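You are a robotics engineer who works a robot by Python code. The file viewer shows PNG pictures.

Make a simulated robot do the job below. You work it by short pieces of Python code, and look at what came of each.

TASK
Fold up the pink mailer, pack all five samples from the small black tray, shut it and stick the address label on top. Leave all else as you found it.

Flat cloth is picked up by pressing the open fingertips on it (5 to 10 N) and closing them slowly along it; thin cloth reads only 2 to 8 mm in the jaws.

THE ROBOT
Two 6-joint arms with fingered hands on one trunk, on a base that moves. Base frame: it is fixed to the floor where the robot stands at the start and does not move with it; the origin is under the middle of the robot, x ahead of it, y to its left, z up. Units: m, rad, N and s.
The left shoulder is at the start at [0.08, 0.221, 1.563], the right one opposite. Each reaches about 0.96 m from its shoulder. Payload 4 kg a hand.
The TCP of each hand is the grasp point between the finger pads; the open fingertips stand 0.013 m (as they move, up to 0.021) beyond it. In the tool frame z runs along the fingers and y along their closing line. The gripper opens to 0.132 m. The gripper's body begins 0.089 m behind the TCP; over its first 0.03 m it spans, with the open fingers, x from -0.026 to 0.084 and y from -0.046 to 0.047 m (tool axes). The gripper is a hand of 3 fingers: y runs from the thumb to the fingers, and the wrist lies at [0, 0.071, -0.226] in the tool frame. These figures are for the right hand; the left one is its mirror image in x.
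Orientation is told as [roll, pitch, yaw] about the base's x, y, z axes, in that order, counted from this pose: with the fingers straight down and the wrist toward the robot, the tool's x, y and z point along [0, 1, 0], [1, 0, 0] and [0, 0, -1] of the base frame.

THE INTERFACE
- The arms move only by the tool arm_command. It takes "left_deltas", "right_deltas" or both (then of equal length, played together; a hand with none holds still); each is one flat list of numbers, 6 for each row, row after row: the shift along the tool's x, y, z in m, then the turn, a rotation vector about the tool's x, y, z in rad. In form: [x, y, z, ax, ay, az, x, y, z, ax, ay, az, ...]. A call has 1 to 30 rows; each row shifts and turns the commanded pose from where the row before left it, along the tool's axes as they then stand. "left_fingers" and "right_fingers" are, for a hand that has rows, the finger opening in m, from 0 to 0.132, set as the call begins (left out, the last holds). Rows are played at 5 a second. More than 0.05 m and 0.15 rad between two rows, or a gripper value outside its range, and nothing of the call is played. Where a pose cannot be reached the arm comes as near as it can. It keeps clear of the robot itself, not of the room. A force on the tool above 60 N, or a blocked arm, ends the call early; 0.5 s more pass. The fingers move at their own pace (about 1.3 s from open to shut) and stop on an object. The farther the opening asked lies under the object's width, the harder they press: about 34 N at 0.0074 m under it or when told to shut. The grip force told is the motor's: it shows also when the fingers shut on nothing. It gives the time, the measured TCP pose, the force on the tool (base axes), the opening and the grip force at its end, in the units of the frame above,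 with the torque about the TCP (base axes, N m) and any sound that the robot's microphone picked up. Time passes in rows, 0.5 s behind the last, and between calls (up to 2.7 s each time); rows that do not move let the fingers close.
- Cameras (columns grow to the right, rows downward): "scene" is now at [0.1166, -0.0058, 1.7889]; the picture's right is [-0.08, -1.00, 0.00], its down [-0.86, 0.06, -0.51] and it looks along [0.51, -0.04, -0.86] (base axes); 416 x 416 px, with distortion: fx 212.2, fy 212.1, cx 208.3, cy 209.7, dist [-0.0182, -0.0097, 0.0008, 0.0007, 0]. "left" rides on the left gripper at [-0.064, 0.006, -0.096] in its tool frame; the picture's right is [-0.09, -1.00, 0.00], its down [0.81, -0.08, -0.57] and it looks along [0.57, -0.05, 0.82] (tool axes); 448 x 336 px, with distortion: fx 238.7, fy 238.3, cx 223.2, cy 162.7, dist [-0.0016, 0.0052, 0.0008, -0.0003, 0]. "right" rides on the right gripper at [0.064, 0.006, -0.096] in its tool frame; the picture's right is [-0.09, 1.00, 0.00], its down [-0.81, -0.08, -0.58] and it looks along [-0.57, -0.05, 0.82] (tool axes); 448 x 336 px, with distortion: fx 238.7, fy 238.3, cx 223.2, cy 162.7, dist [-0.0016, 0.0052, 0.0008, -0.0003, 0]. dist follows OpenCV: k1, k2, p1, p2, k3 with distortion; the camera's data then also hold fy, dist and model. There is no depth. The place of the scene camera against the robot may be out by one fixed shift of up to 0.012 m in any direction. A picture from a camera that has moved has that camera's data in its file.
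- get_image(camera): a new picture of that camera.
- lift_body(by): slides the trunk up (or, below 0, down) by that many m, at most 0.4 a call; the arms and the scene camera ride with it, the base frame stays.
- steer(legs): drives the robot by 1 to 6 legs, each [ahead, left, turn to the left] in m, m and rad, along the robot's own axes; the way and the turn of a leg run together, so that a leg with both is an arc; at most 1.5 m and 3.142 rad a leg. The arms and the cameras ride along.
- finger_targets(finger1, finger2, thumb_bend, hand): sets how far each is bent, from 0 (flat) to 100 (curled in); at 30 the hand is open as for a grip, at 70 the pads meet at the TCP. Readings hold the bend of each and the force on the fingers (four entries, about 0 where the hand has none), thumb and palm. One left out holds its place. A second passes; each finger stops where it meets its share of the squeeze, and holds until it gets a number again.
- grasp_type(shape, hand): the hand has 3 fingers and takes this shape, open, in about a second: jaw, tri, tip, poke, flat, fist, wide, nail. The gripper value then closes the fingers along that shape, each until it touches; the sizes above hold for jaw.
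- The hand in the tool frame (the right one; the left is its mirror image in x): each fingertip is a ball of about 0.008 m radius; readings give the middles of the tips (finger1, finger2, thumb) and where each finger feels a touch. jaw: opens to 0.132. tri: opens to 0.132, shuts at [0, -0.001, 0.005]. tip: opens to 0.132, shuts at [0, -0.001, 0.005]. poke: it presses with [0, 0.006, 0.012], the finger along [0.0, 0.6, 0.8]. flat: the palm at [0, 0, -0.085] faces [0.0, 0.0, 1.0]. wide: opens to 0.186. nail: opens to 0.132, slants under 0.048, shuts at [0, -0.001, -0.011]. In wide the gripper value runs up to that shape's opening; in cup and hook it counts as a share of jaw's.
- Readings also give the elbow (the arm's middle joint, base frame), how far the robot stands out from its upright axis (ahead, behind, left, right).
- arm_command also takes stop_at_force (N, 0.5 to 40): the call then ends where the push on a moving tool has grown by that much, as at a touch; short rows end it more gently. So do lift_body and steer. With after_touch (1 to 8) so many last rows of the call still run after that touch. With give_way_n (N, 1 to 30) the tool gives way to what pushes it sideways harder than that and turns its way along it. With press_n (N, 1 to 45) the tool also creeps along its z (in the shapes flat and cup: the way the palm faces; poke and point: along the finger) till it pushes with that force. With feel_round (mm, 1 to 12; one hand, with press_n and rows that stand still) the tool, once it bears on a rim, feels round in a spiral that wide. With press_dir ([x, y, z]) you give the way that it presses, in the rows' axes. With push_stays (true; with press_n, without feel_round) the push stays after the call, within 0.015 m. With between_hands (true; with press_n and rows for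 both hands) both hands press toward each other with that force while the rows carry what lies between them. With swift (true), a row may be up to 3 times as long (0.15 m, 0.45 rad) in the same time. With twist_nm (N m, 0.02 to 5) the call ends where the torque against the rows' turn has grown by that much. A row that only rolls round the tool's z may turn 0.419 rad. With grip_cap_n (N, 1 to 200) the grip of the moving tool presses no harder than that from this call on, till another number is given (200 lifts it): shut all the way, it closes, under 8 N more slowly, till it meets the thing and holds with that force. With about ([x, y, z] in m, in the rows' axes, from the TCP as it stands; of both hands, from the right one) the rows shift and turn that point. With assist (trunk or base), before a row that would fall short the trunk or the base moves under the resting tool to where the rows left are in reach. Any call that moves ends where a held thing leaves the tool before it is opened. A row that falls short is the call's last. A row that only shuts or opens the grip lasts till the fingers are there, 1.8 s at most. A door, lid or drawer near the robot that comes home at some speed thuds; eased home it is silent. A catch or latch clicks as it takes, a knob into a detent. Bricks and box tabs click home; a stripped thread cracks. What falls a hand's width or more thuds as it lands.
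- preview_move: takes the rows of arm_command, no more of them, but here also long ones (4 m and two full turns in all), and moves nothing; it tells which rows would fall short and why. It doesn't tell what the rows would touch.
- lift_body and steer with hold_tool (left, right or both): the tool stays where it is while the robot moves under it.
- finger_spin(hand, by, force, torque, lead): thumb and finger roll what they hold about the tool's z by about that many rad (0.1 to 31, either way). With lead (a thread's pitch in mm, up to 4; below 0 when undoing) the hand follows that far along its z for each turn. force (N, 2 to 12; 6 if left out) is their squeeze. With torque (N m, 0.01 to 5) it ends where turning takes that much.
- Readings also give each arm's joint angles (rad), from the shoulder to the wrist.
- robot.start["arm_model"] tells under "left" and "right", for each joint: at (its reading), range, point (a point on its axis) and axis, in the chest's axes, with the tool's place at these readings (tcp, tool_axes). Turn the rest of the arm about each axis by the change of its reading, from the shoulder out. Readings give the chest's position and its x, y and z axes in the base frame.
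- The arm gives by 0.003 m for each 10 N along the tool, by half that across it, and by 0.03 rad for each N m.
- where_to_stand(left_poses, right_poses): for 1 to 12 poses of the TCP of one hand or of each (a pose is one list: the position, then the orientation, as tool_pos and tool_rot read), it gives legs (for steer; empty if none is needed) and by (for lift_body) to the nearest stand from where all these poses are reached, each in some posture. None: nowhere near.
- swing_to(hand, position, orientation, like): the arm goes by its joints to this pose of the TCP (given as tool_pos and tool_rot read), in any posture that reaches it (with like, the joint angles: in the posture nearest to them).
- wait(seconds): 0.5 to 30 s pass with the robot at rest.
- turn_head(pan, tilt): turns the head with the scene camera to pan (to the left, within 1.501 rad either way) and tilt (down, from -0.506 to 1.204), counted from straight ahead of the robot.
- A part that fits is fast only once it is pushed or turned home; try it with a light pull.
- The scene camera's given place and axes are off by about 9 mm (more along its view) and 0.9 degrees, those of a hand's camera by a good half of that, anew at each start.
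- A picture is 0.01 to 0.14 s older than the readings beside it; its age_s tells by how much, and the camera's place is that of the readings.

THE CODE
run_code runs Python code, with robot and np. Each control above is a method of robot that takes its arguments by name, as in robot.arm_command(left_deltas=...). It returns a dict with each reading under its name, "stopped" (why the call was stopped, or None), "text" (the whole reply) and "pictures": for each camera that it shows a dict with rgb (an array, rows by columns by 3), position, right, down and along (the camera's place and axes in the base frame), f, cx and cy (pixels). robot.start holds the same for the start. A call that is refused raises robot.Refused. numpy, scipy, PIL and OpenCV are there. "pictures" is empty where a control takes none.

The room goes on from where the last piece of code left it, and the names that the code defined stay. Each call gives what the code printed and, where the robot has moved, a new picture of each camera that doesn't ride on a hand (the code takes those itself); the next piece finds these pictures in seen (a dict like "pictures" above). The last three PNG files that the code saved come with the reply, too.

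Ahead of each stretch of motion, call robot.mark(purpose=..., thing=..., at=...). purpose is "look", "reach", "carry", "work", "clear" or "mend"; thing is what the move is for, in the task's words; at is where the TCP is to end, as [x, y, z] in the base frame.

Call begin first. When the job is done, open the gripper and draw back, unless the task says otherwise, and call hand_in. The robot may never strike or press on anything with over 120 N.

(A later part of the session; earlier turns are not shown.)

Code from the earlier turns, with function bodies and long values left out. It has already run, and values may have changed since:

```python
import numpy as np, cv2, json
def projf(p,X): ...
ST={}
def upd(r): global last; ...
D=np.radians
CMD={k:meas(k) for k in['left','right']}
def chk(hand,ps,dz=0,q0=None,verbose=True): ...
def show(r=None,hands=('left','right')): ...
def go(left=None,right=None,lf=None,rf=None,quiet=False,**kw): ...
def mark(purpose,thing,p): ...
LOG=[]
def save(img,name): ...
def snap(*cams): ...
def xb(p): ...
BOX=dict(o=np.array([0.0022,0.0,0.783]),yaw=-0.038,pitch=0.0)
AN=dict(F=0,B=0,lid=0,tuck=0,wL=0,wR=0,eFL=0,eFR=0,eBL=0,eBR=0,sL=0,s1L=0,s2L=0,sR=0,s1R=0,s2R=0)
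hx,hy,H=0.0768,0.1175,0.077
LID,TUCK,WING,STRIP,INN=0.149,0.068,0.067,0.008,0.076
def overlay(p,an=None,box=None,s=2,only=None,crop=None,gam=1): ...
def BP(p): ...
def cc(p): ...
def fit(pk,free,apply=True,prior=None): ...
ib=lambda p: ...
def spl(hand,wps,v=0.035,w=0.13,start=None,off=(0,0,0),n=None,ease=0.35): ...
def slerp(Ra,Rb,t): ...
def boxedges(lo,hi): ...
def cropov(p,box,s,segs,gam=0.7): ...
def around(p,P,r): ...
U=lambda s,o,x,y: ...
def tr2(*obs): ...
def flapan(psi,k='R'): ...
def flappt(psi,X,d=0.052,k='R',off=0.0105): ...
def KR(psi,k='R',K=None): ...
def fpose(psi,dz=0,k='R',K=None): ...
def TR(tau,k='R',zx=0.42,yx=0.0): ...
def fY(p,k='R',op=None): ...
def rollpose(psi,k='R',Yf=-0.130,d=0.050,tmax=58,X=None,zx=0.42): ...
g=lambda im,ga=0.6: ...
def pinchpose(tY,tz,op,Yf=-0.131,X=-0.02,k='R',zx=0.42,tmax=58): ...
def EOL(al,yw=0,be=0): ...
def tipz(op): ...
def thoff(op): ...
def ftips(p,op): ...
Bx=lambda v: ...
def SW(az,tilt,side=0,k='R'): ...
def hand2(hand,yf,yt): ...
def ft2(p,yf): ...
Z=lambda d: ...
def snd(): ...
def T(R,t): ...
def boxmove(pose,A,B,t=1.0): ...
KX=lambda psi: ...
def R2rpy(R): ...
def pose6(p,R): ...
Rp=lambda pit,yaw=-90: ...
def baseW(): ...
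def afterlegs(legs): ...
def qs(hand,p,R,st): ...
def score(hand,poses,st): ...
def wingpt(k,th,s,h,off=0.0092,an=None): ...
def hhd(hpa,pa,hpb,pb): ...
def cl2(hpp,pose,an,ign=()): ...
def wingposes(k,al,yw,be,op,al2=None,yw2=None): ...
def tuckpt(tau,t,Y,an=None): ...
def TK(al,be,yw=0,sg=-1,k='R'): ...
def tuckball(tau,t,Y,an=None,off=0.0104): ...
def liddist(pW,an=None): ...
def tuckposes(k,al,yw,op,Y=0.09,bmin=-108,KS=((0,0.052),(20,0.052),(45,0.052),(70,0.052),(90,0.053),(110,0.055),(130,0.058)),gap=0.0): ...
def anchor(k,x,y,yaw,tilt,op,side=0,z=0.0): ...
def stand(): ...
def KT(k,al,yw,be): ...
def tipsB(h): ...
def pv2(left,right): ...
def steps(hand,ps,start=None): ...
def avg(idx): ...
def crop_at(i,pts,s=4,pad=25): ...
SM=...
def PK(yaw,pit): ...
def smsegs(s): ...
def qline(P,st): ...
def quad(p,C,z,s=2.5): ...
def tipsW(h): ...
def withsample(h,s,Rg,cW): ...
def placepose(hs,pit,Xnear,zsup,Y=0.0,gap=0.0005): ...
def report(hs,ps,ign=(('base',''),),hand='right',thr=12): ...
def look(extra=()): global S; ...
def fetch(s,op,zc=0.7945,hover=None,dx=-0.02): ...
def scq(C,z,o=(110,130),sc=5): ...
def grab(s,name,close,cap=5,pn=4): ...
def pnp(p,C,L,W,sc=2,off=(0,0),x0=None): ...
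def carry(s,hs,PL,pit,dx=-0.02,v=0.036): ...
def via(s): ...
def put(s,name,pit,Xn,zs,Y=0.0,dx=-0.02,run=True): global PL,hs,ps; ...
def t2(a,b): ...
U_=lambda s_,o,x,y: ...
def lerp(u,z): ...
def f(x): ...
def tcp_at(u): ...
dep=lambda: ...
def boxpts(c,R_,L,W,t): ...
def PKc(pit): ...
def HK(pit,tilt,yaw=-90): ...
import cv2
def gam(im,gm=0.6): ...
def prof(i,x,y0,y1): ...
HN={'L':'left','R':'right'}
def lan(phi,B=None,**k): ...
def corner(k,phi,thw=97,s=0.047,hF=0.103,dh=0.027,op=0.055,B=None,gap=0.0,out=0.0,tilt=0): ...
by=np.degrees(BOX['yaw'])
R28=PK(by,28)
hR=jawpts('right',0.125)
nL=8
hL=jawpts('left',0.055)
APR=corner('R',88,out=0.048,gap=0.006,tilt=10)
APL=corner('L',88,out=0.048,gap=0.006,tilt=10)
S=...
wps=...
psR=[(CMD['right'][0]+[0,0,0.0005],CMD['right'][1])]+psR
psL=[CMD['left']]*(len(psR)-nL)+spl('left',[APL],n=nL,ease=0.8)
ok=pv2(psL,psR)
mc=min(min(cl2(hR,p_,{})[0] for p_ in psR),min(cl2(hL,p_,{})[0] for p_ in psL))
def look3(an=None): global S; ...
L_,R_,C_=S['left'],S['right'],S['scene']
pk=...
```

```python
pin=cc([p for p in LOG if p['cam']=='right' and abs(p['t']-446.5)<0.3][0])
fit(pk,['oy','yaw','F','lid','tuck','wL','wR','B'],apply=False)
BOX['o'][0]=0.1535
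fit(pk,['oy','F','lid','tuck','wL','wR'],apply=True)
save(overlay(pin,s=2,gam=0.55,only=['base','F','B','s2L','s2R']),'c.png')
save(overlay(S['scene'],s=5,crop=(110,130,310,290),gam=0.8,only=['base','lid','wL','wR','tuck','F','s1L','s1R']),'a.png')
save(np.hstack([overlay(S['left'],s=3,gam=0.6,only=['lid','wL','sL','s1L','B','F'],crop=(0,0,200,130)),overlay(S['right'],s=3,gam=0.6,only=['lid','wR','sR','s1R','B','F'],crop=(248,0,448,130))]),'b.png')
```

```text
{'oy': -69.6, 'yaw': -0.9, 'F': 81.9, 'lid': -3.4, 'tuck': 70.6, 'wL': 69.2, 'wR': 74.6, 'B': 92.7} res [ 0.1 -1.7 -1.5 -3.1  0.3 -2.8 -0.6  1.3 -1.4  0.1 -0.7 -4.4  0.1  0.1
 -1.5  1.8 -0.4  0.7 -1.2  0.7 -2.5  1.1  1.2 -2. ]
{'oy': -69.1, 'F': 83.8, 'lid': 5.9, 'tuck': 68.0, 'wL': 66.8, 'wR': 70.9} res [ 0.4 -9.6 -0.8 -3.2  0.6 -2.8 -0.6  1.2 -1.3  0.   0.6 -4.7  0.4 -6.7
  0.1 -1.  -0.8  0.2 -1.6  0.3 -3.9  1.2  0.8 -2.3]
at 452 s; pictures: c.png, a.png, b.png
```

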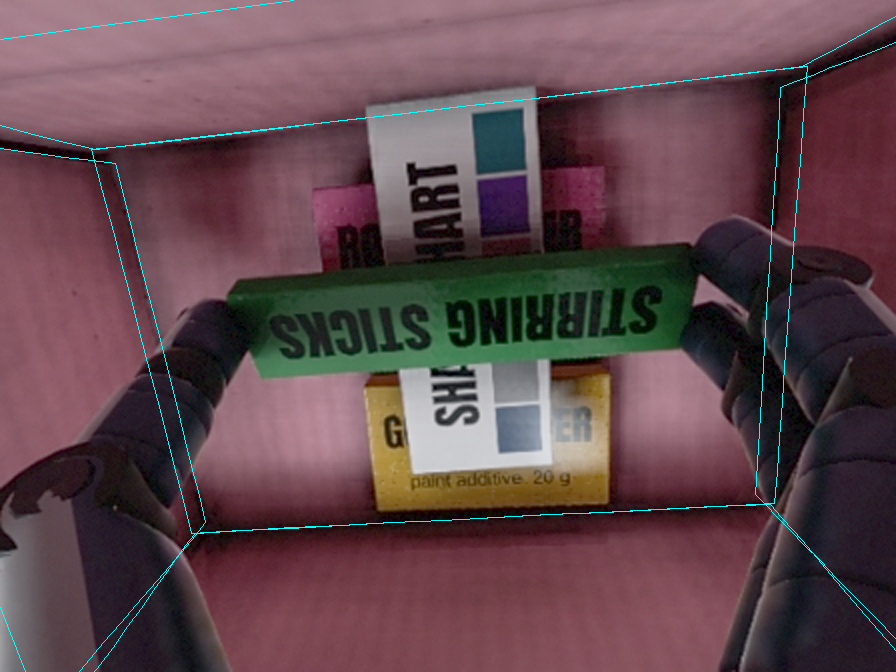

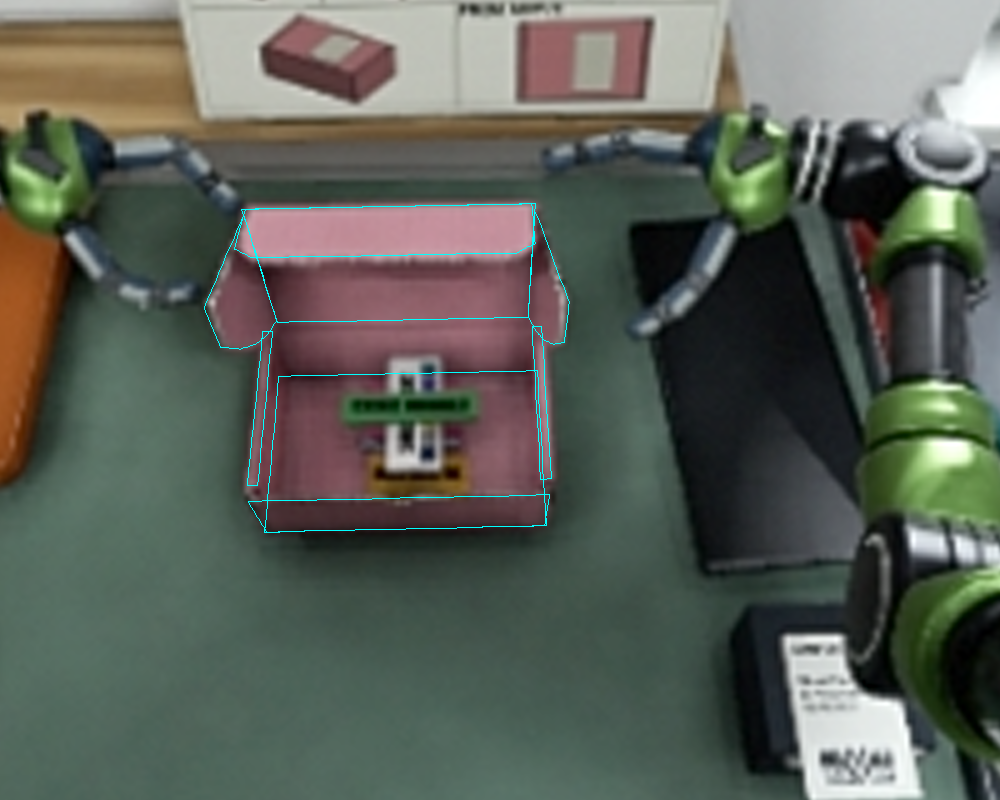

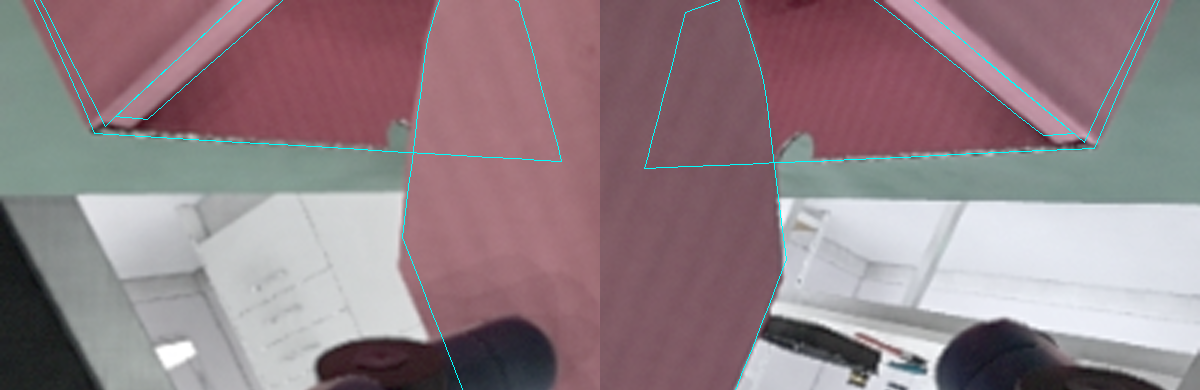

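```python
BOX['o'][:2]=(0.1545,-0.070);AN.update(B=89.5,lid=1,F=83,tuck=70,wL=68,wR=73)
def both(f,n,ease=0.5):
    return [spl(HN[k],f(k),n=n,ease=ease) for k in 'LR']
f=lambda k:[corner(k,89,out=0.016,gap=0.005,tilt=10),corner(k,86,out=0.001,gap=0.0,tilt=9),corner(k,78,tilt=7),corner(k,68,tilt=4)]
psL,psR=both(f,13,0.6)
print(pv2(psL,psR),steps('left',psL),steps('right',psR));chk('left',psL);chk('right',psR)
for a,b in zip(psL,psR):print(ib(a[0]).round(3),ib(b[0]).round(3))
if pv2(psL,psR)=='ok':
    mark('work','mailer lid and wings',psR[-1][0]);r=go(left=psL,right=psR,rf=0.055);snd(r) if False else None
    look3(lan(68,wL=98,wR=98))
```

```text
ok (np.float64(0.013), 0.047) (np.float64(0.014), 0.049)
left n 13 min margin 0.34 at 12 max step 0.06 q end [ 0.27  0.43  0.    1.08  1.72 -1.67  2.25]
right n 13 min margin 0.39 at 3 max step 0.05 q end [ 0.17  0.31  0.    1.27  1.73 -1.48  2.29]
[0.068 0.14  0.195] [ 0.068 -0.146  0.195]
[0.067 0.132 0.195] [ 0.067 -0.138  0.195]
[0.065 0.124 0.195] [ 0.066 -0.128  0.195]
[0.062 0.114 0.195] [ 0.064 -0.118  0.195]
[0.054 0.103 0.194] [ 0.057 -0.106  0.194]
[0.048 0.101 0.193] [ 0.05  -0.102  0.193]
[0.042 0.101 0.191] [ 0.044 -0.101  0.192]
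[0.037 0.101 0.189] [ 0.038 -0.101  0.19 ]
[0.032 0.101 0.187] [ 0.032 -0.101  0.187]
[0.027 0.101 0.185] [ 0.027 -0.101  0.185]
[0.023 0.101 0.183] [ 0.023 -0.101  0.183]
[0.02  0.101 0.181] [ 0.02  -0.101  0.181]
[0.018 0.101 0.18 ] [ 0.018 -0.101  0.18 ]
left W [0.1757 0.0304 0.9628] err [ 1.8 -0.2  0.4] 0.003 F [-0.2 -0.5 -0.2] open 0.0552 grip 0.1 ff [0.4, 0.2, 0.1, 0.0, 0.6, 0.1]
right W [ 0.1698 -0.1735  0.9631] err [-0.8 -2.4  0.7] 0.008 F [ 0.7 -1.6  1.6] open 0.0462 grip 0.1 ff [1.1, 0.1, 0.1, 0.0, 1.1, 0.0]
  > left joints allow a turn about the tool's z of: [0.524, -0.698]
  > right joints allow a turn about the tool's z of: [0.524, -0.698]
t 455.1
at 455 s; pictures: scene, a.png, b.png, c.png
```

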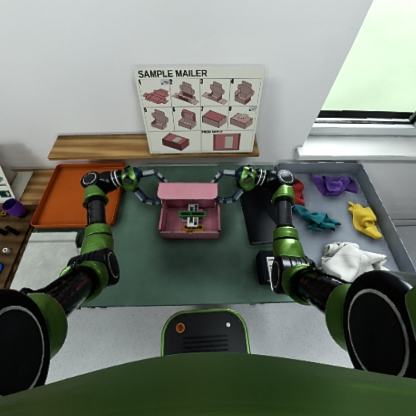

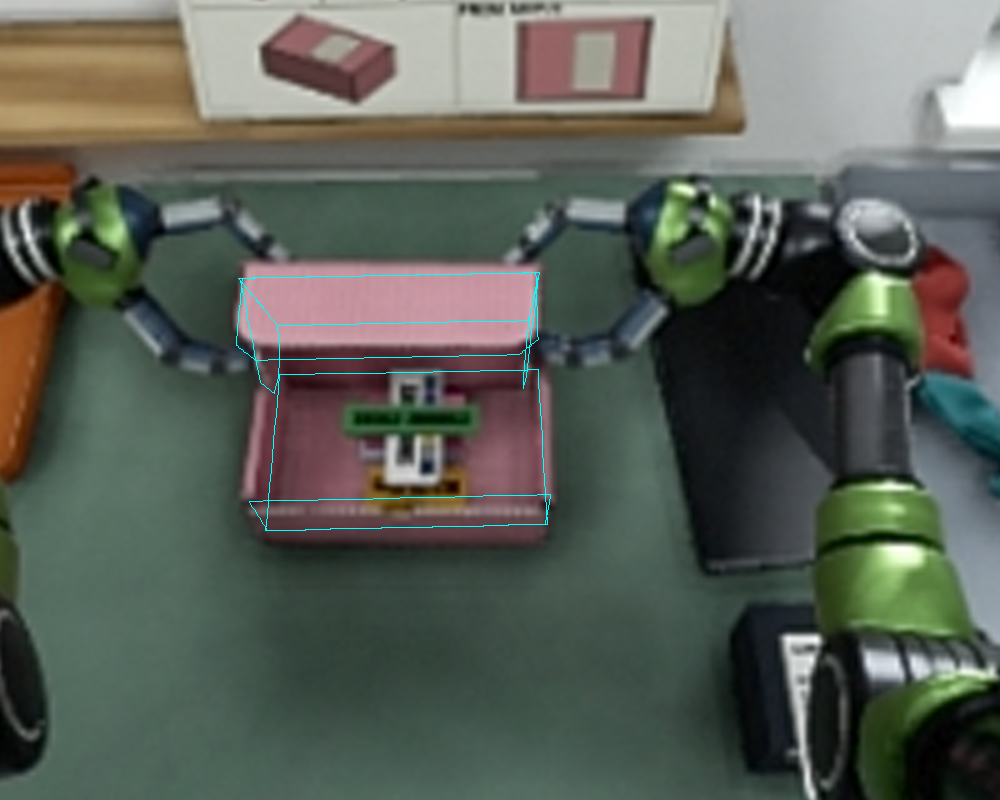

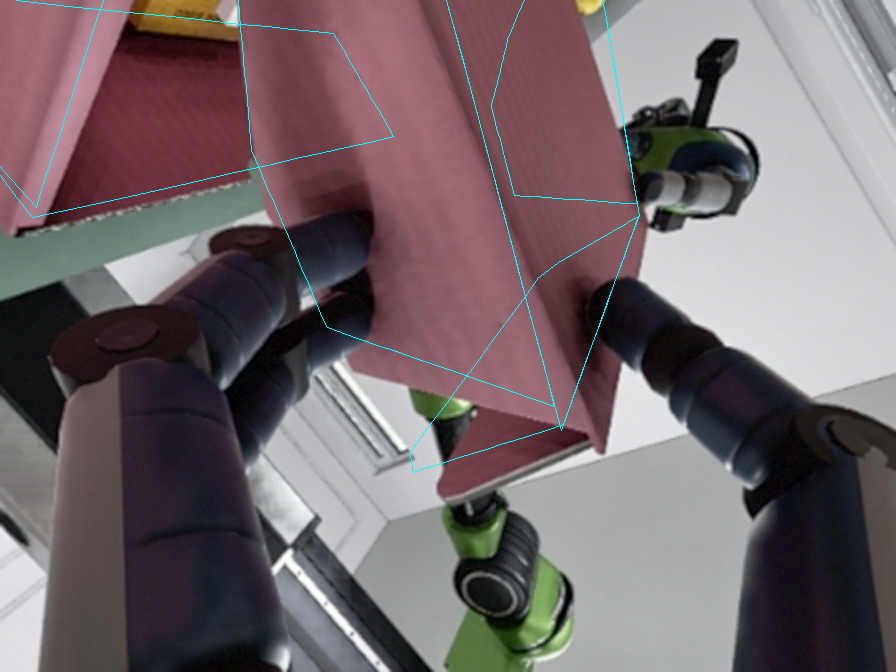

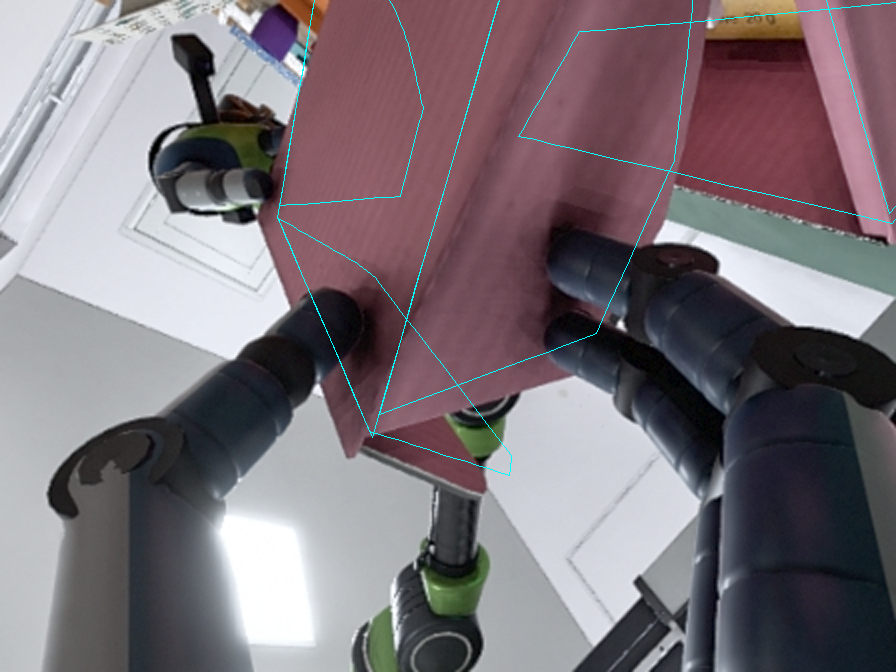

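```python
L_,R_,C_=S['left'],S['right'],S['scene']
AN.update(lan(76,wL=95,wR=95));BOX['o'][0]=0.141
pk=[(L_,2,'lid',(0.15,0.1065),(600,452)),(L_,2,'tuck',(0.068,0.089),(443,500)),(L_,2,'wL',(0.07,-0.119),(350,368)),(L_,2,'lid',(0.15,-0.1065),(646,228)),(L_,2,'F',(0.077,-0.116),(17,235)),
    (R_,2,'lid',(0.15,-0.1065),(351,456)),(R_,2,'tuck',(0.068,-0.089),(484,498)),(R_,2,'lid',(0.15,0.1065),(260,215)),(R_,2,'wR',(0.07,0.065),(678,190)),
    (C_,5,'base',(-hx,hy),(262+550,543+650)),(C_,5,'base',(-hx,-hy),(547+550,541+650)),(C_,5,'lid',(0.15,0.1065),(243+550,264+650)),(C_,5,'lid',(0.15,-0.1065),(538+550,264+650))]
fit(pk,['ox','oy','yaw','F','lid','tuck','wL','wR'],apply=True)
print(180-AN['B']-AN['lid'])
print(tipsB('left'),tipsB('right'))
for h in('left','right'):print([liddist(p).round(4) for p in tipsW(h)])
print(last['text'])
save(overlay(C_,s=8,crop=(140,170,240,250),gam=0.7,only=[]),'a.png')
save(overlay(L_,s=2,gam=0.7,only=['lid','wL','wR','tuck','s1L','B','F']),'b.png');save(overlay(R_,s=2,gam=0.7,only=['lid','wL','wR','tuck','s1R','B','F']),'c.png')
```

```text
{'ox': 139.0, 'oy': -68.0, 'yaw': -2.3, 'F': 86.7, 'lid': 14.8, 'tuck': 67.2, 'wL': 98.1, 'wR': 93.5} res [-1.7 -3.6  3.8 -3.5 -0.6 -0.8  0.  -2.6 -0.4 -0.2  1.1 -1.8 -5.6 -5.2
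  1.1  2.1 -0.8 16.6 -0.4  0.3 -0.7  0.6 -1.4  0.3 -0.   0.3]
75.7002012752474
[array([0.0175, 0.1102, 0.1463]), array([0.0004, 0.1075, 0.1631]), array([0.0547, 0.0803, 0.2035])] [array([ 0.0244, -0.113 ,  0.1516]), array([ 0.007 , -0.1119,  0.1679]), array([ 0.0546, -0.0862,  0.2018])]
[array([0.082 , 0.1103, 0.041 ]), array([0.1025, 0.1075, 0.0535]), array([ 0.1282,  0.0803, -0.0092])]
[array([ 0.0854, -0.113 ,  0.0331]), array([ 0.1055, -0.1118,  0.0459]), array([ 0.1266, -0.0861, -0.0086])]
t: 455.1
left_tool_pos: [0.8071, 0.1294, 0.9628]
left_tool_rot: [1.077, 0.719, 2.24]
left_contact_force: [-0.3, -0.4, -0.2]
left_wrist_torque: [0.01, 0.01, 0.0]
left_opening: 0.0552
left_grip_force: 0.1
left_shape: wide
left_bend: [53.0, 53.0, 53.0]
left_finger forces: [0.4, 0.2, 0.1, 0.0, 0.6, 0.1]
left_fingertips: [[-0.0121, 0.0363, 0.0059], [0.012, 0.0349, 0.0061], [0.0006, -0.0371, 0.0046]]
left_touch: [[-0.0141, 0.0348, 0.0127], -, [0.0052, -0.0297, 0.0063]]
left_joint angles: [0.271, 0.426, 0.0, 1.093, 1.717, -1.667, 2.264]
left_elbow: [0.5421, 0.3445, 1.054]
right_tool_pos: [0.7437, -0.0645, 0.9631]
right_tool_rot: [-1.082, 0.725, -2.852]
right_contact_force: [0.2, -1.7, 1.6]
right_wrist_torque: [-0.04, 0.02, 0.01]
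right_opening: 0.0462
right_grip_force: 0.1
right_shape: wide
right_bend: [57.0, 57.0, 55.0]
right_finger forces: [1.1, 0.1, 0.1, 0.0, 1.1, 0.0]
right_fingertips: [[0.0116, 0.0295, 0.005], [-0.0122, 0.0288, 0.0048], [-0.0001, -0.0339, 0.0038]]
right_touch: [[0.0157, 0.03, 0.015], -, [-0.0044, -0.0292, 0.007]]
right_joint angles: [0.18, 0.297, 0.0, 1.285, 1.73, -1.485, 2.299]
right_elbow: [0.3714, -0.1433, 1.0316]
left joints allow a turn about the tool's z of: [0.524, -0.698]
right joints allow a turn about the tool's z of: [0.524, -0.698]
trunk travel left (down, up): [-0.632, 0.208]
robot x, y, heading: [0.2218, 0.1538, -0.264]
stands out: [0.676, 0.29, 0.413, 0.361]
chest position: [0.2245, 0.1521, 1.3797]
chest axes: [[0.9659, -0.2588, -0.0029], [0.2588, 0.9659, 0.0], [0.0028, -0.0007, 1.0]]
head pan, tilt: [-0.075, 1.028]
at 455 s; pictures: a.png, b.png, c.png
```

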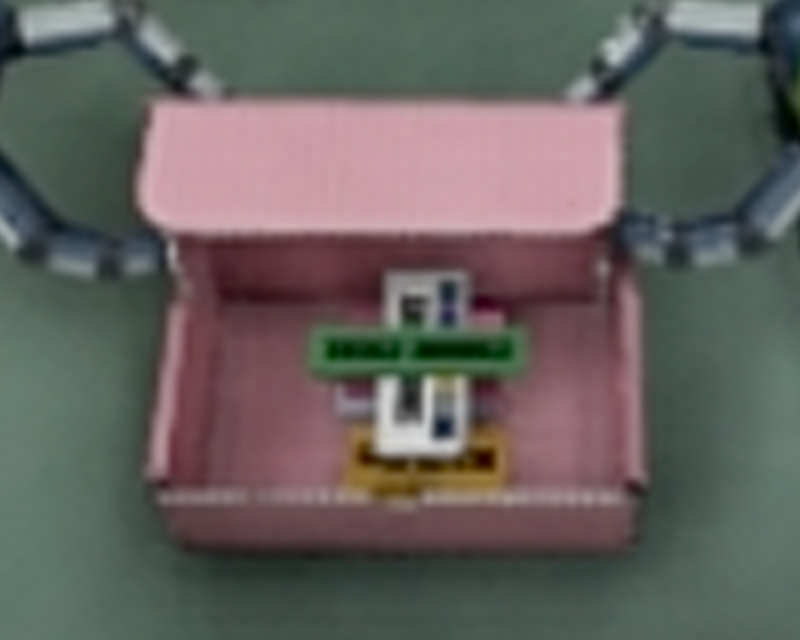

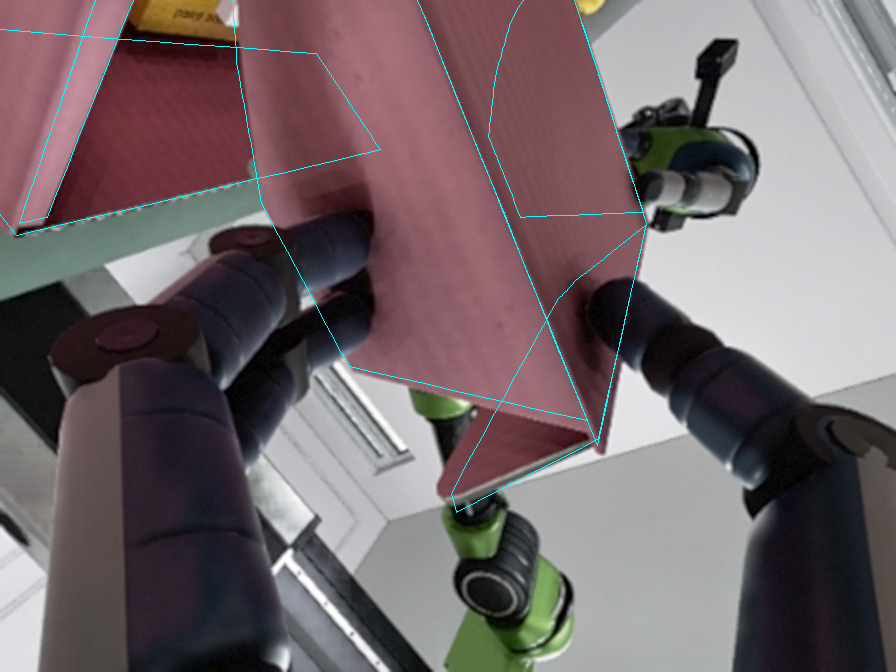

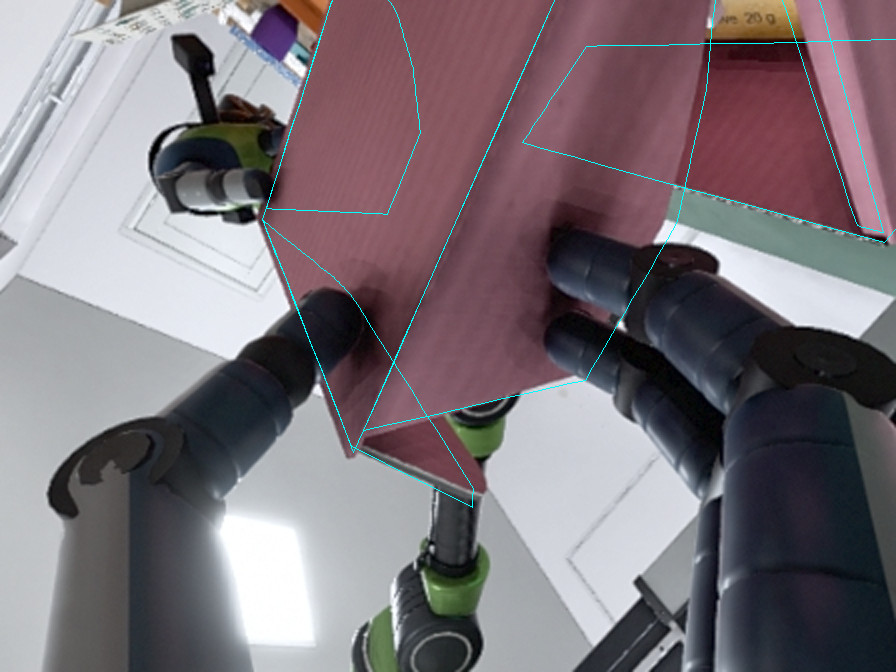

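```python
print([(i,p['cam'],round(p['t'],1)) for i,p in enumerate(LOG)][-22:])
old=dict(o=np.array([0.1545,-0.070,0.7825]),yaw=D(-0.94));oan=dict(B=89.5,lid=1,wL=68,wR=73,tuck=70,F=83)
pl=cc([p for p in LOG if p['cam']=='left' and abs(p['t']-446.5)<0.3][0])
save(overlay(pl,oan,old,s=3,gam=0.7,only=[]),'a.png')
# stored right-hand pictures that show the hinge corners
c=[]
for i,p in enumerate(LOG):
    if p['cam']!='scene' and p['t']>335:
        q=cc(p)
        for sg in(1,-1):
            X=old['o']+[0.07,sg*0.108,0.079];uv=projf(q,X)[0]
            if 15<uv[0]<433 and 15<uv[1]<320:c.append((i,p['cam'],round(p['t'],1),sg,uv.round(),round(np.linalg.norm(q['position']-X),3)))
for x in c:print(x)
```

```text
[(295, 'right', 429.0), (296, 'scene', 434.6), (297, 'left', 434.6), (298, 'right', 434.6), (299, 'scene', 438.1), (300, 'left', 438.1), (301, 'right', 438.1), (302, 'scene', 441.3), (303, 'left', 441.3), (304, 'right', 441.3), (305, 'scene', 442.4), (306, 'left', 442.4), (307, 'right', 442.4), (308, 'scene', 446.5), (309, 'left', 446.5), (310, 'right', 446.5), (311, 'scene', 451.9), (312, 'left', 451.9), (313, 'right', 451.9), (314, 'scene', 455.1), (315, 'left', 455.1), (316, 'right', 455.1)]
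(226, 'left', 337.7, 1, array([212.,  78.]), np.float64(0.188))
(226, 'left', 337.7, -1, array([248.,  87.]), np.float64(0.401))
(227, 'right', 337.7, 1, array([ 20., 221.]), np.float64(0.149))
(229, 'left', 341.4, -1, array([291.,  58.]), np.float64(0.321))
(230, 'right', 341.4, 1, array([ 15., 222.]), np.float64(0.148))
(233, 'right', 349.5, 1, array([206.,  90.]), np.float64(0.396))
(233, 'right', 349.5, -1, array([236.,  81.]), np.float64(0.182))
(236, 'right', 353.1, 1, array([167.,  62.]), np.float64(0.31))
(238, 'left', 356.8, -1, array([343., 133.]), np.float64(0.208))
(241, 'left', 361.0, -1, array([306.,  22.]), np.float64(0.432))
(246, 'left', 365.9, -1, array([305.,  21.]), np.float64(0.432))
(251, 'left', 374.4, -1, array([306.,  21.]), np.float64(0.433))
(254, 'left', 379.4, -1, array([306.,  20.]), np.float64(0.433))
(257, 'left', 384.0, -1, array([306.,  21.]), np.float64(0.432))
(260, 'left', 387.3, -1, array([307.,  21.]), np.float64(0.432))
(263, 'left', 389.9, -1, array([307.,  21.]), np.float64(0.432))
(266, 'left', 394.3, -1, array([307.,  21.]), np.float64(0.432))
(269, 'left', 398.2, -1, array([307.,  21.]), np.float64(0.431))
(272, 'left', 401.1, -1, array([306.,  20.]), np.float64(0.433))
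(275, 'left', 405.9, -1, array([306.,  21.]), np.float64(0.433))
(278, 'left', 411.7, -1, array([306.,  21.]), np.float64(0.433))
(281, 'left', 413.7, -1, array([307.,  20.]), np.float64(0.433))
(285, 'left', 416.7, -1, array([306.,  21.]), np.float64(0.433))
(288, 'left', 421.5, -1, array([306.,  21.]), np.float64(0.433))
(291, 'left', 423.8, -1, array([306.,  22.]), np.float64(0.433))
(294, 'left', 429.0, -1, array([306.,  22.]), np.float64(0.433))
(297, 'left', 434.6, -1, array([306.,  22.]), np.float64(0.432))
(300, 'left', 438.1, -1, array([306.,  22.]), np.float64(0.432))
(303, 'left', 441.3, -1, array([306.,  22.]), np.float64(0.433))
(306, 'left', 442.4, -1, array([306.,  22.]), np.float64(0.432))
(309, 'left', 446.5, -1, array([306.,  22.]), np.float64(0.432))
at 455 s; pictures: a.png
```

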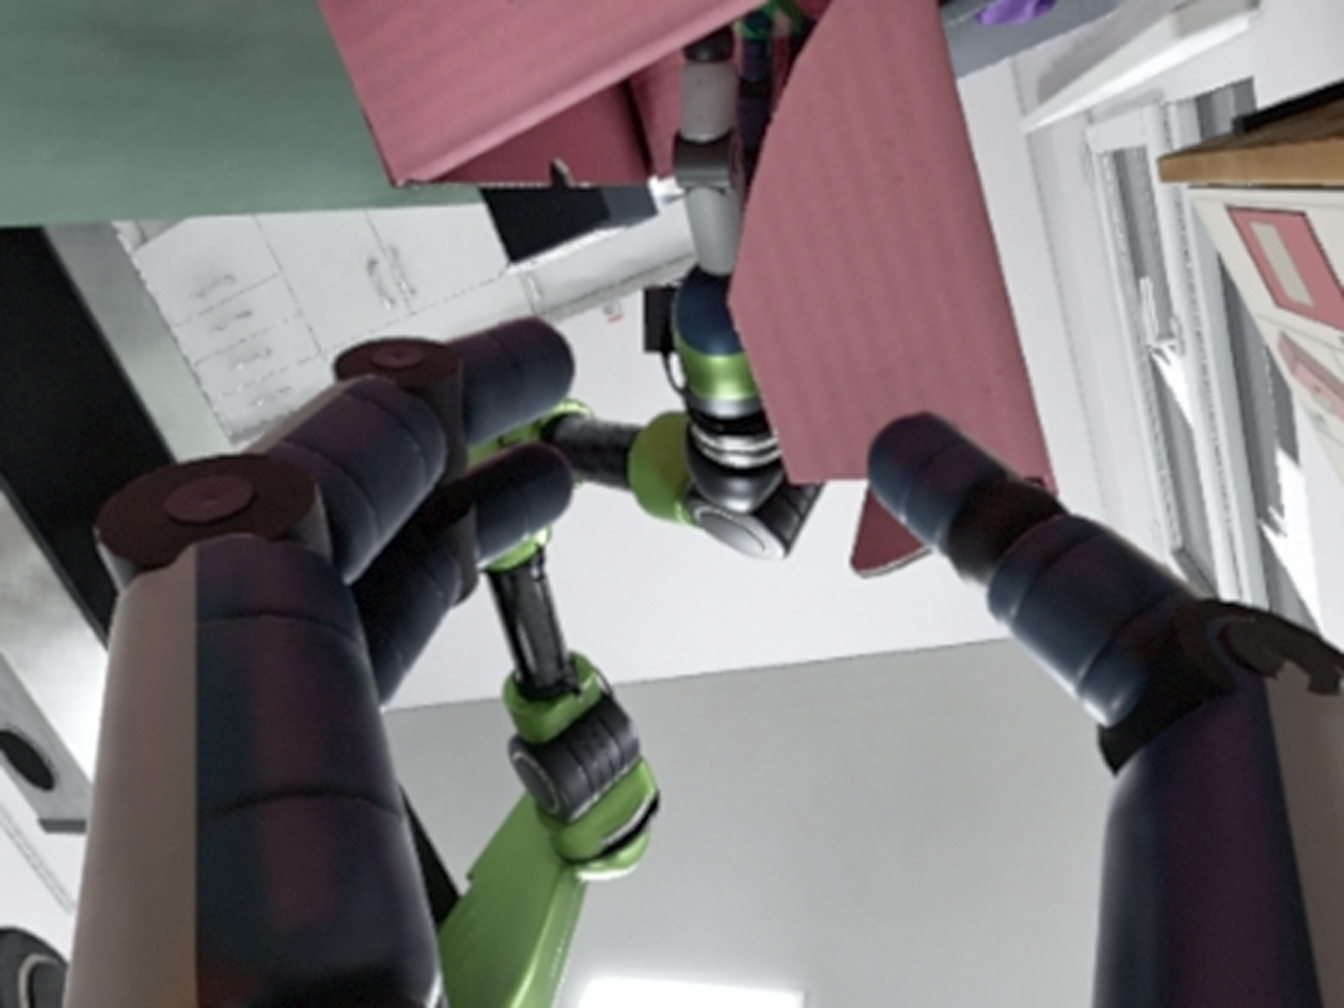

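```python
ims=[]
for i,(u,v) in[(226,(205,80)),(233,(240,82)),(238,(343,133)),(227,(50,221)),(236,(167,62)),(229,(291,58))]:
    im=gam(LOG[i]['rgb'],0.7);u=int(np.clip(u,55,393));v=int(np.clip(v,55,281))
    im=cv2.resize(im[v-55:v+55,u-55:u+55],None,fx=4,fy=4,interpolation=cv2.INTER_CUBIC);cv2.putText(im,str(i),(5,20),0,0.7,(255,255,0),2);ims.append(im)
save(np.vstack([np.hstack(ims[:3]),np.hstack(ims[3:])]),'a.png')
r=upd(robot.wait(seconds=1.5));show(r)
print(ST['left_wrist_torque'],ST['right_wrist_torque'],ST['left_touch'],ST['right_touch'],STRIP)
```

```text
left W [0.1759 0.0307 0.9631] err [2.  0.1 0.7] 0.003 F [-0.1  1.5  0.7] open 0.0546 grip 0.1 ff [0.8, 0.1, 0.0, 0.0, 0.6, 0.1]
right W [ 0.1698 -0.1734  0.9632] err [-0.7 -2.2  0.8] 0.007 F [ 0.8 -1.4  1.2] open 0.0459 grip 0.9 ff [1.0, 0.1, 0.0, 0.0, 1.0, 0.1]
t 456.6
[0.03, 0.0, 0.01] [-0.03, 0.05, 0.0] [[-0.0134, 0.0347, 0.0137], None, [0.0051, -0.0307, 0.007]] [[0.0169, 0.0299, 0.0153], None, [-0.0049, -0.0276, 0.007]] 0.008
at 457 s; pictures: scene, a.png
```

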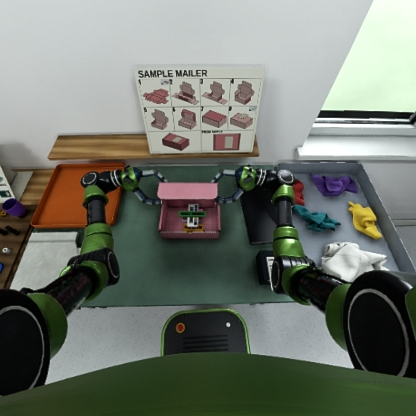

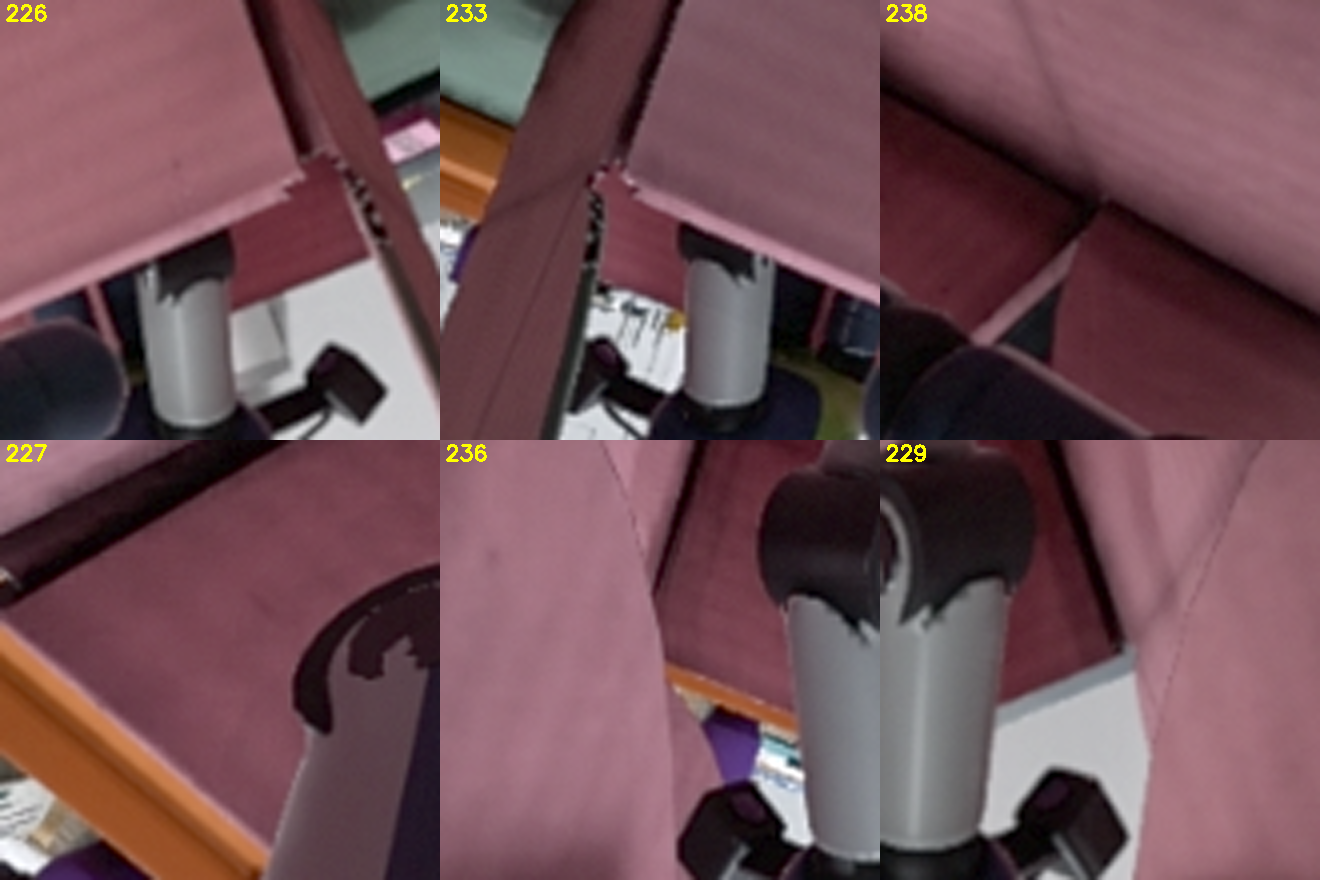

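```python
BOX['yaw']=D(-2.1)
f=lambda k:[corner(k,73,thw=101,s=0.046,hF=0.096,dh=0.028,tilt=4),corner(k,67,thw=102,s=0.046,hF=0.096,dh=0.023,tilt=3),corner(k,61,thw=102,s=0.046,hF=0.096,dh=0.019,tilt=2)]
psL,psR=both(f,9,0.5)
print(pv2(psL,psR),steps('left',psL),steps('right',psR));chk('left',psL);chk('right',psR)
print(ib(CMD['left'][0]).round(3),ib(CMD['right'][0]).round(3))
for a,b in zip(psL,psR):print(ib(a[0]).round(3),ib(b[0]).round(3))
if pv2(psL,psR)=='ok':
    mark('work','mailer lid and wings',psR[-1][0]);r=go(left=psL,right=psR,rf=0.056,grip_cap_n=200)
    look3(lan(61,wL=102,wR=102))
```

```text
ok (np.float64(0.006), 0.027) (np.float64(0.005), 0.026)
left n 9 min margin 0.25 at 8 max step 0.02 q end [ 0.24  0.45  0.    1.03  1.65 -1.76  2.23]
right n 9 min margin 0.47 at 8 max step 0.02 q end [ 0.15  0.29  0.    1.28  1.67 -1.53  2.29]
[0.031 0.1   0.18 ] [ 0.035 -0.102  0.18 ]
[0.031 0.099 0.18 ] [ 0.034 -0.101  0.18 ]
[0.031 0.099 0.18 ] [ 0.033 -0.1    0.18 ]
[0.03  0.098 0.179] [ 0.031 -0.098  0.179]
[0.028 0.097 0.178] [ 0.028 -0.097  0.178]
[0.025 0.096 0.175] [ 0.024 -0.096  0.175]
[0.021 0.095 0.171] [ 0.021 -0.095  0.171]
[0.017 0.094 0.168] [ 0.017 -0.094  0.168]
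[0.014 0.094 0.165] [ 0.014 -0.093  0.165]
[0.012 0.093 0.163] [ 0.012 -0.093  0.163]
left W [0.1584 0.0237 0.9456] err [ 3.9 -1.1  0.5] 0.005 F [0.8 1.6 0.6] open 0.0556 grip 0.2 ff [1.0, 0.0, 0.0, 0.1, 1.5, 0.0]
right W [ 0.1472 -0.1635  0.9453] err [-0.4 -1.9  0.2] 0.006 F [ 0.3 -1.8  0.7] open 0.0572 grip 0.1 ff [1.1, 0.0, 0.0, 0.1, 1.1, 0.0]
  > left joints allow a turn about the tool's z of: [0.349, -0.698]
  > right joints allow a turn about the tool's z of: [0.524, -0.698]
t 459.0
at 459 s; pictures: scene, a.png, b.png, c.png
```

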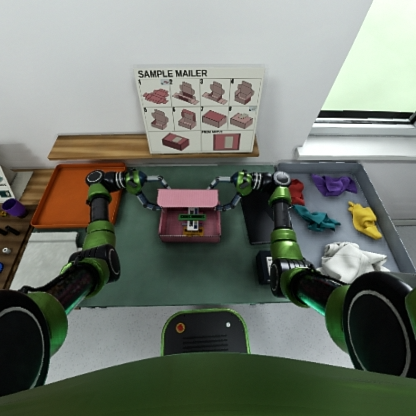

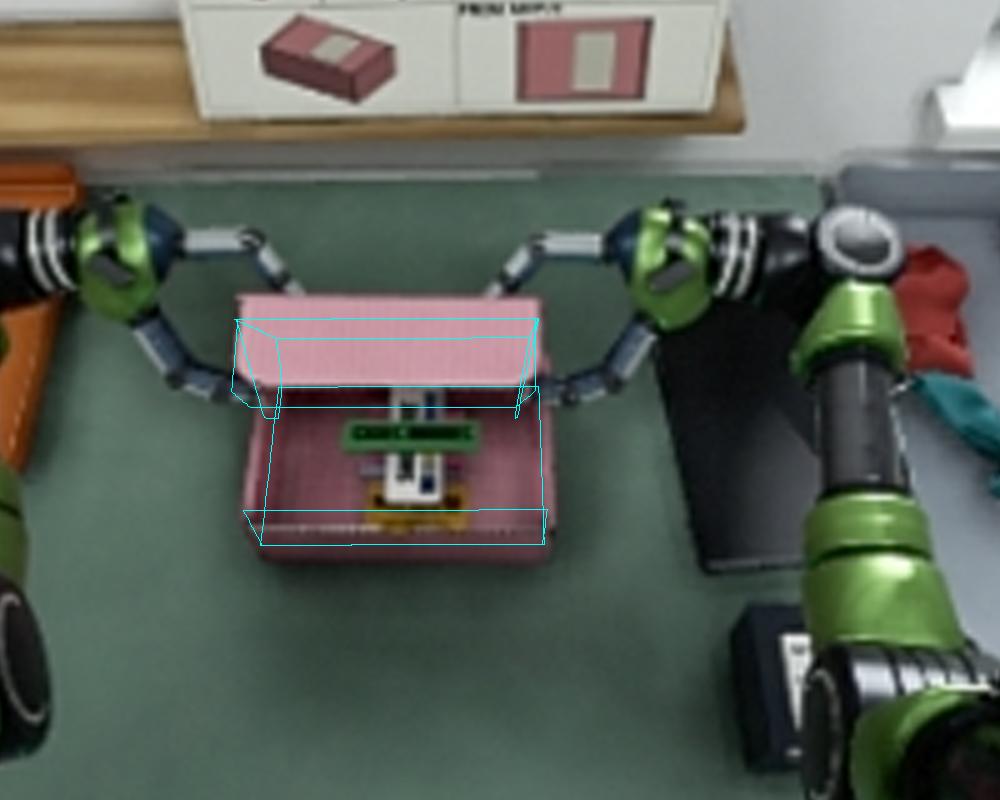

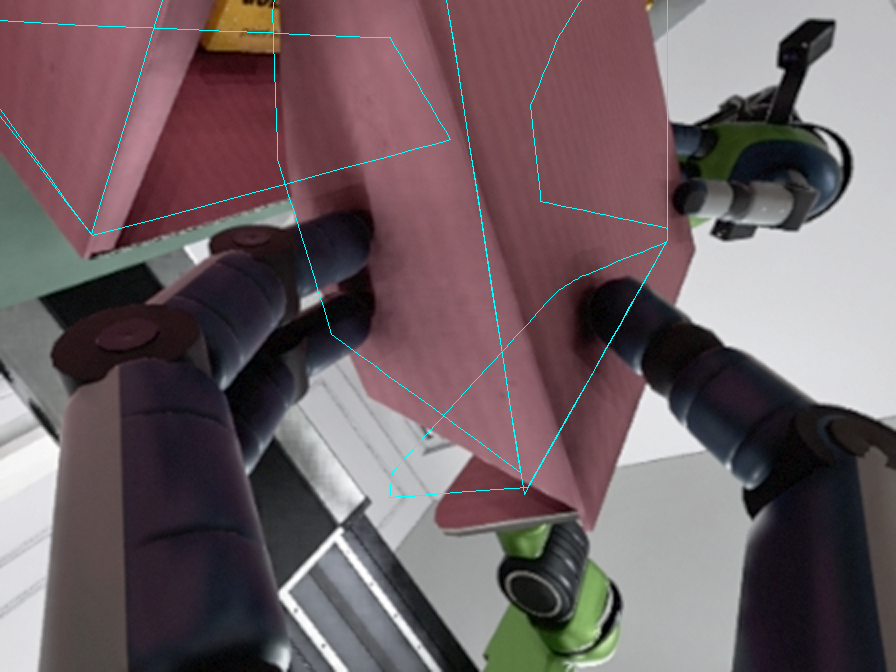

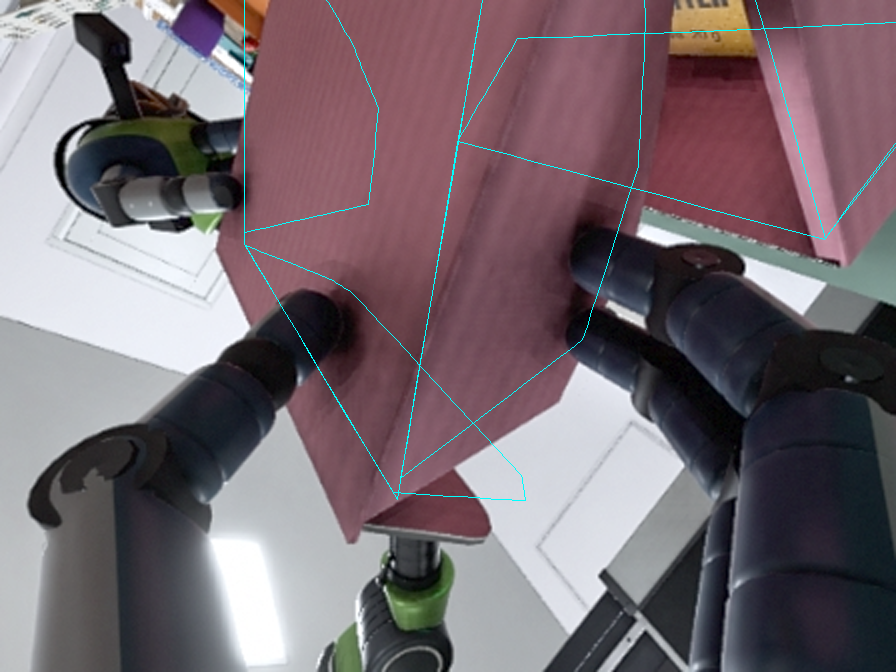

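```python
L_,R_,C_=S['left'],S['right'],S['scene']
AN.update(lan(70,wL=102,wR=102));BOX['o'][0]=0.122
pk=[(L_,2,'lid',(0.15,0.1065),(590,529)),(L_,2,'tuck',(0.068,0.089),(437,522)),(L_,2,'wL',(0.07,-0.119),(369,397)),(L_,2,'lid',(0.15,-0.1065),(693,251)),(L_,2,'F',(0.077,-0.116),(88,258)),
    (R_,2,'lid',(0.15,-0.1065),(351,541)),(R_,2,'tuck',(0.068,-0.089),(490,528)),(R_,2,'lid',(0.15,0.1065),(218,248)),(R_,2,'wR',(0.07,0.119),(558,403)),(R_,2,'F',(0.077,0.116),(843,264)),
    (C_,5,'base',(-hx,hy),(261+550,562+650)),(C_,5,'base',(-hx,-hy),(552+550,561+650)),(C_,5,'lid',(0.15,0.1065),(237+550,295+650)),(C_,5,'lid',(0.15,-0.1065),(541+550,298+650))]
fit(pk,['ox','oy','yaw','F','lid','tuck','wL','wR','B'],apply=False)
fit(pk,['ox','oy','yaw','F','lid','tuck','wL','wR','pitch','oz'],apply=False)
fit(pk,['ox','oy','yaw','F','lid','tuck','wL','wR'],apply=True)
print(180-AN['B']-AN['lid'])
for h in('left','right'):print([liddist(p).round(4) for p in tipsW(h)],ST[h+'_touch'],ST[h+'_wrist_torque'])
save(overlay(C_,s=8,crop=(140,170,240,250),gam=0.7,only=[]),'a.png')
save(overlay(L_,s=2,gam=0.7,only=['lid','wL','wR','tuck','s1L','B','F']),'b.png');save(overlay(R_,s=2,gam=0.7,only=['lid','wL','wR','tuck','s1R','B','F']),'c.png')
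```

```text
{'ox': 124.0, 'oy': -69.4, 'yaw': -2.7, 'F': 84.8, 'lid': 12.5, 'tuck': 70.4, 'wL': 100.5, 'wR': 100.4, 'B': 94.2} res [-2.5 -3.3  4.1 -3.1 -0.5 -0.8 -1.1 -0.3 -0.3 -0.2 -0.3  0.4 -6.8 -1.4
  0.2  3.5 -1.1  2.  -3.7  0.9 -0.2 -0.3 -1.2  0.2 -0.4  0.5  0.2  0.3]
{'ox': 123.0, 'oy': -69.5, 'yaw': -2.6, 'F': 85.4, 'lid': 17.6, 'tuck': 69.6, 'wL': 99.9, 'wR': 100.1, 'pitch': 1.3, 'oz': 782.9} res [-2.5 -1.6  3.6 -3.2 -1.  -1.6 -0.9  0.5 -1.6 -0.5 -0.8  2.3 -6.2 -1.2
  0.3  4.5 -0.8  1.2 -1.7  0.5 -0.1  0.1 -1.2  0.5 -0.4  0.5  0.3  0.2]
{'ox': 118.3, 'oy': -69.0, 'yaw': -2.7, 'F': 89.6, 'lid': 17.5, 'tuck': 70.1, 'wL': 100.3, 'wR': 100.3} res [-2.3 -3.2  4.2 -3.  -0.7 -1.  -1.1 -0.3 -0.1 -0.3 -0.4  0.4 -6.9 -1.5
  0.1  3.4 -1.   1.7 -4.3  0.8 -0.4  1.  -1.2  1.5 -0.4  0.5  0.2  0.2]
73.04525996249114
[array([0.0674, 0.109 , 0.0374]), array([0.0873, 0.1077, 0.0504]), array([ 0.1096,  0.0715, -0.0104])] [[-0.0125, 0.0318, 0.0105], None, [0.0038, -0.0308, 0.0068]] [0.02, -0.01, 0.04]
[array([ 0.0689, -0.1073,  0.0387]), array([ 0.0882, -0.1062,  0.052 ]), array([ 0.1108, -0.0697, -0.0095])] [[0.0127, 0.0323, 0.0109], None, [-0.004, -0.0329, 0.0087]] [0.01, 0.03, -0.01]
at 459 s; pictures: a.png, b.png, c.png
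```

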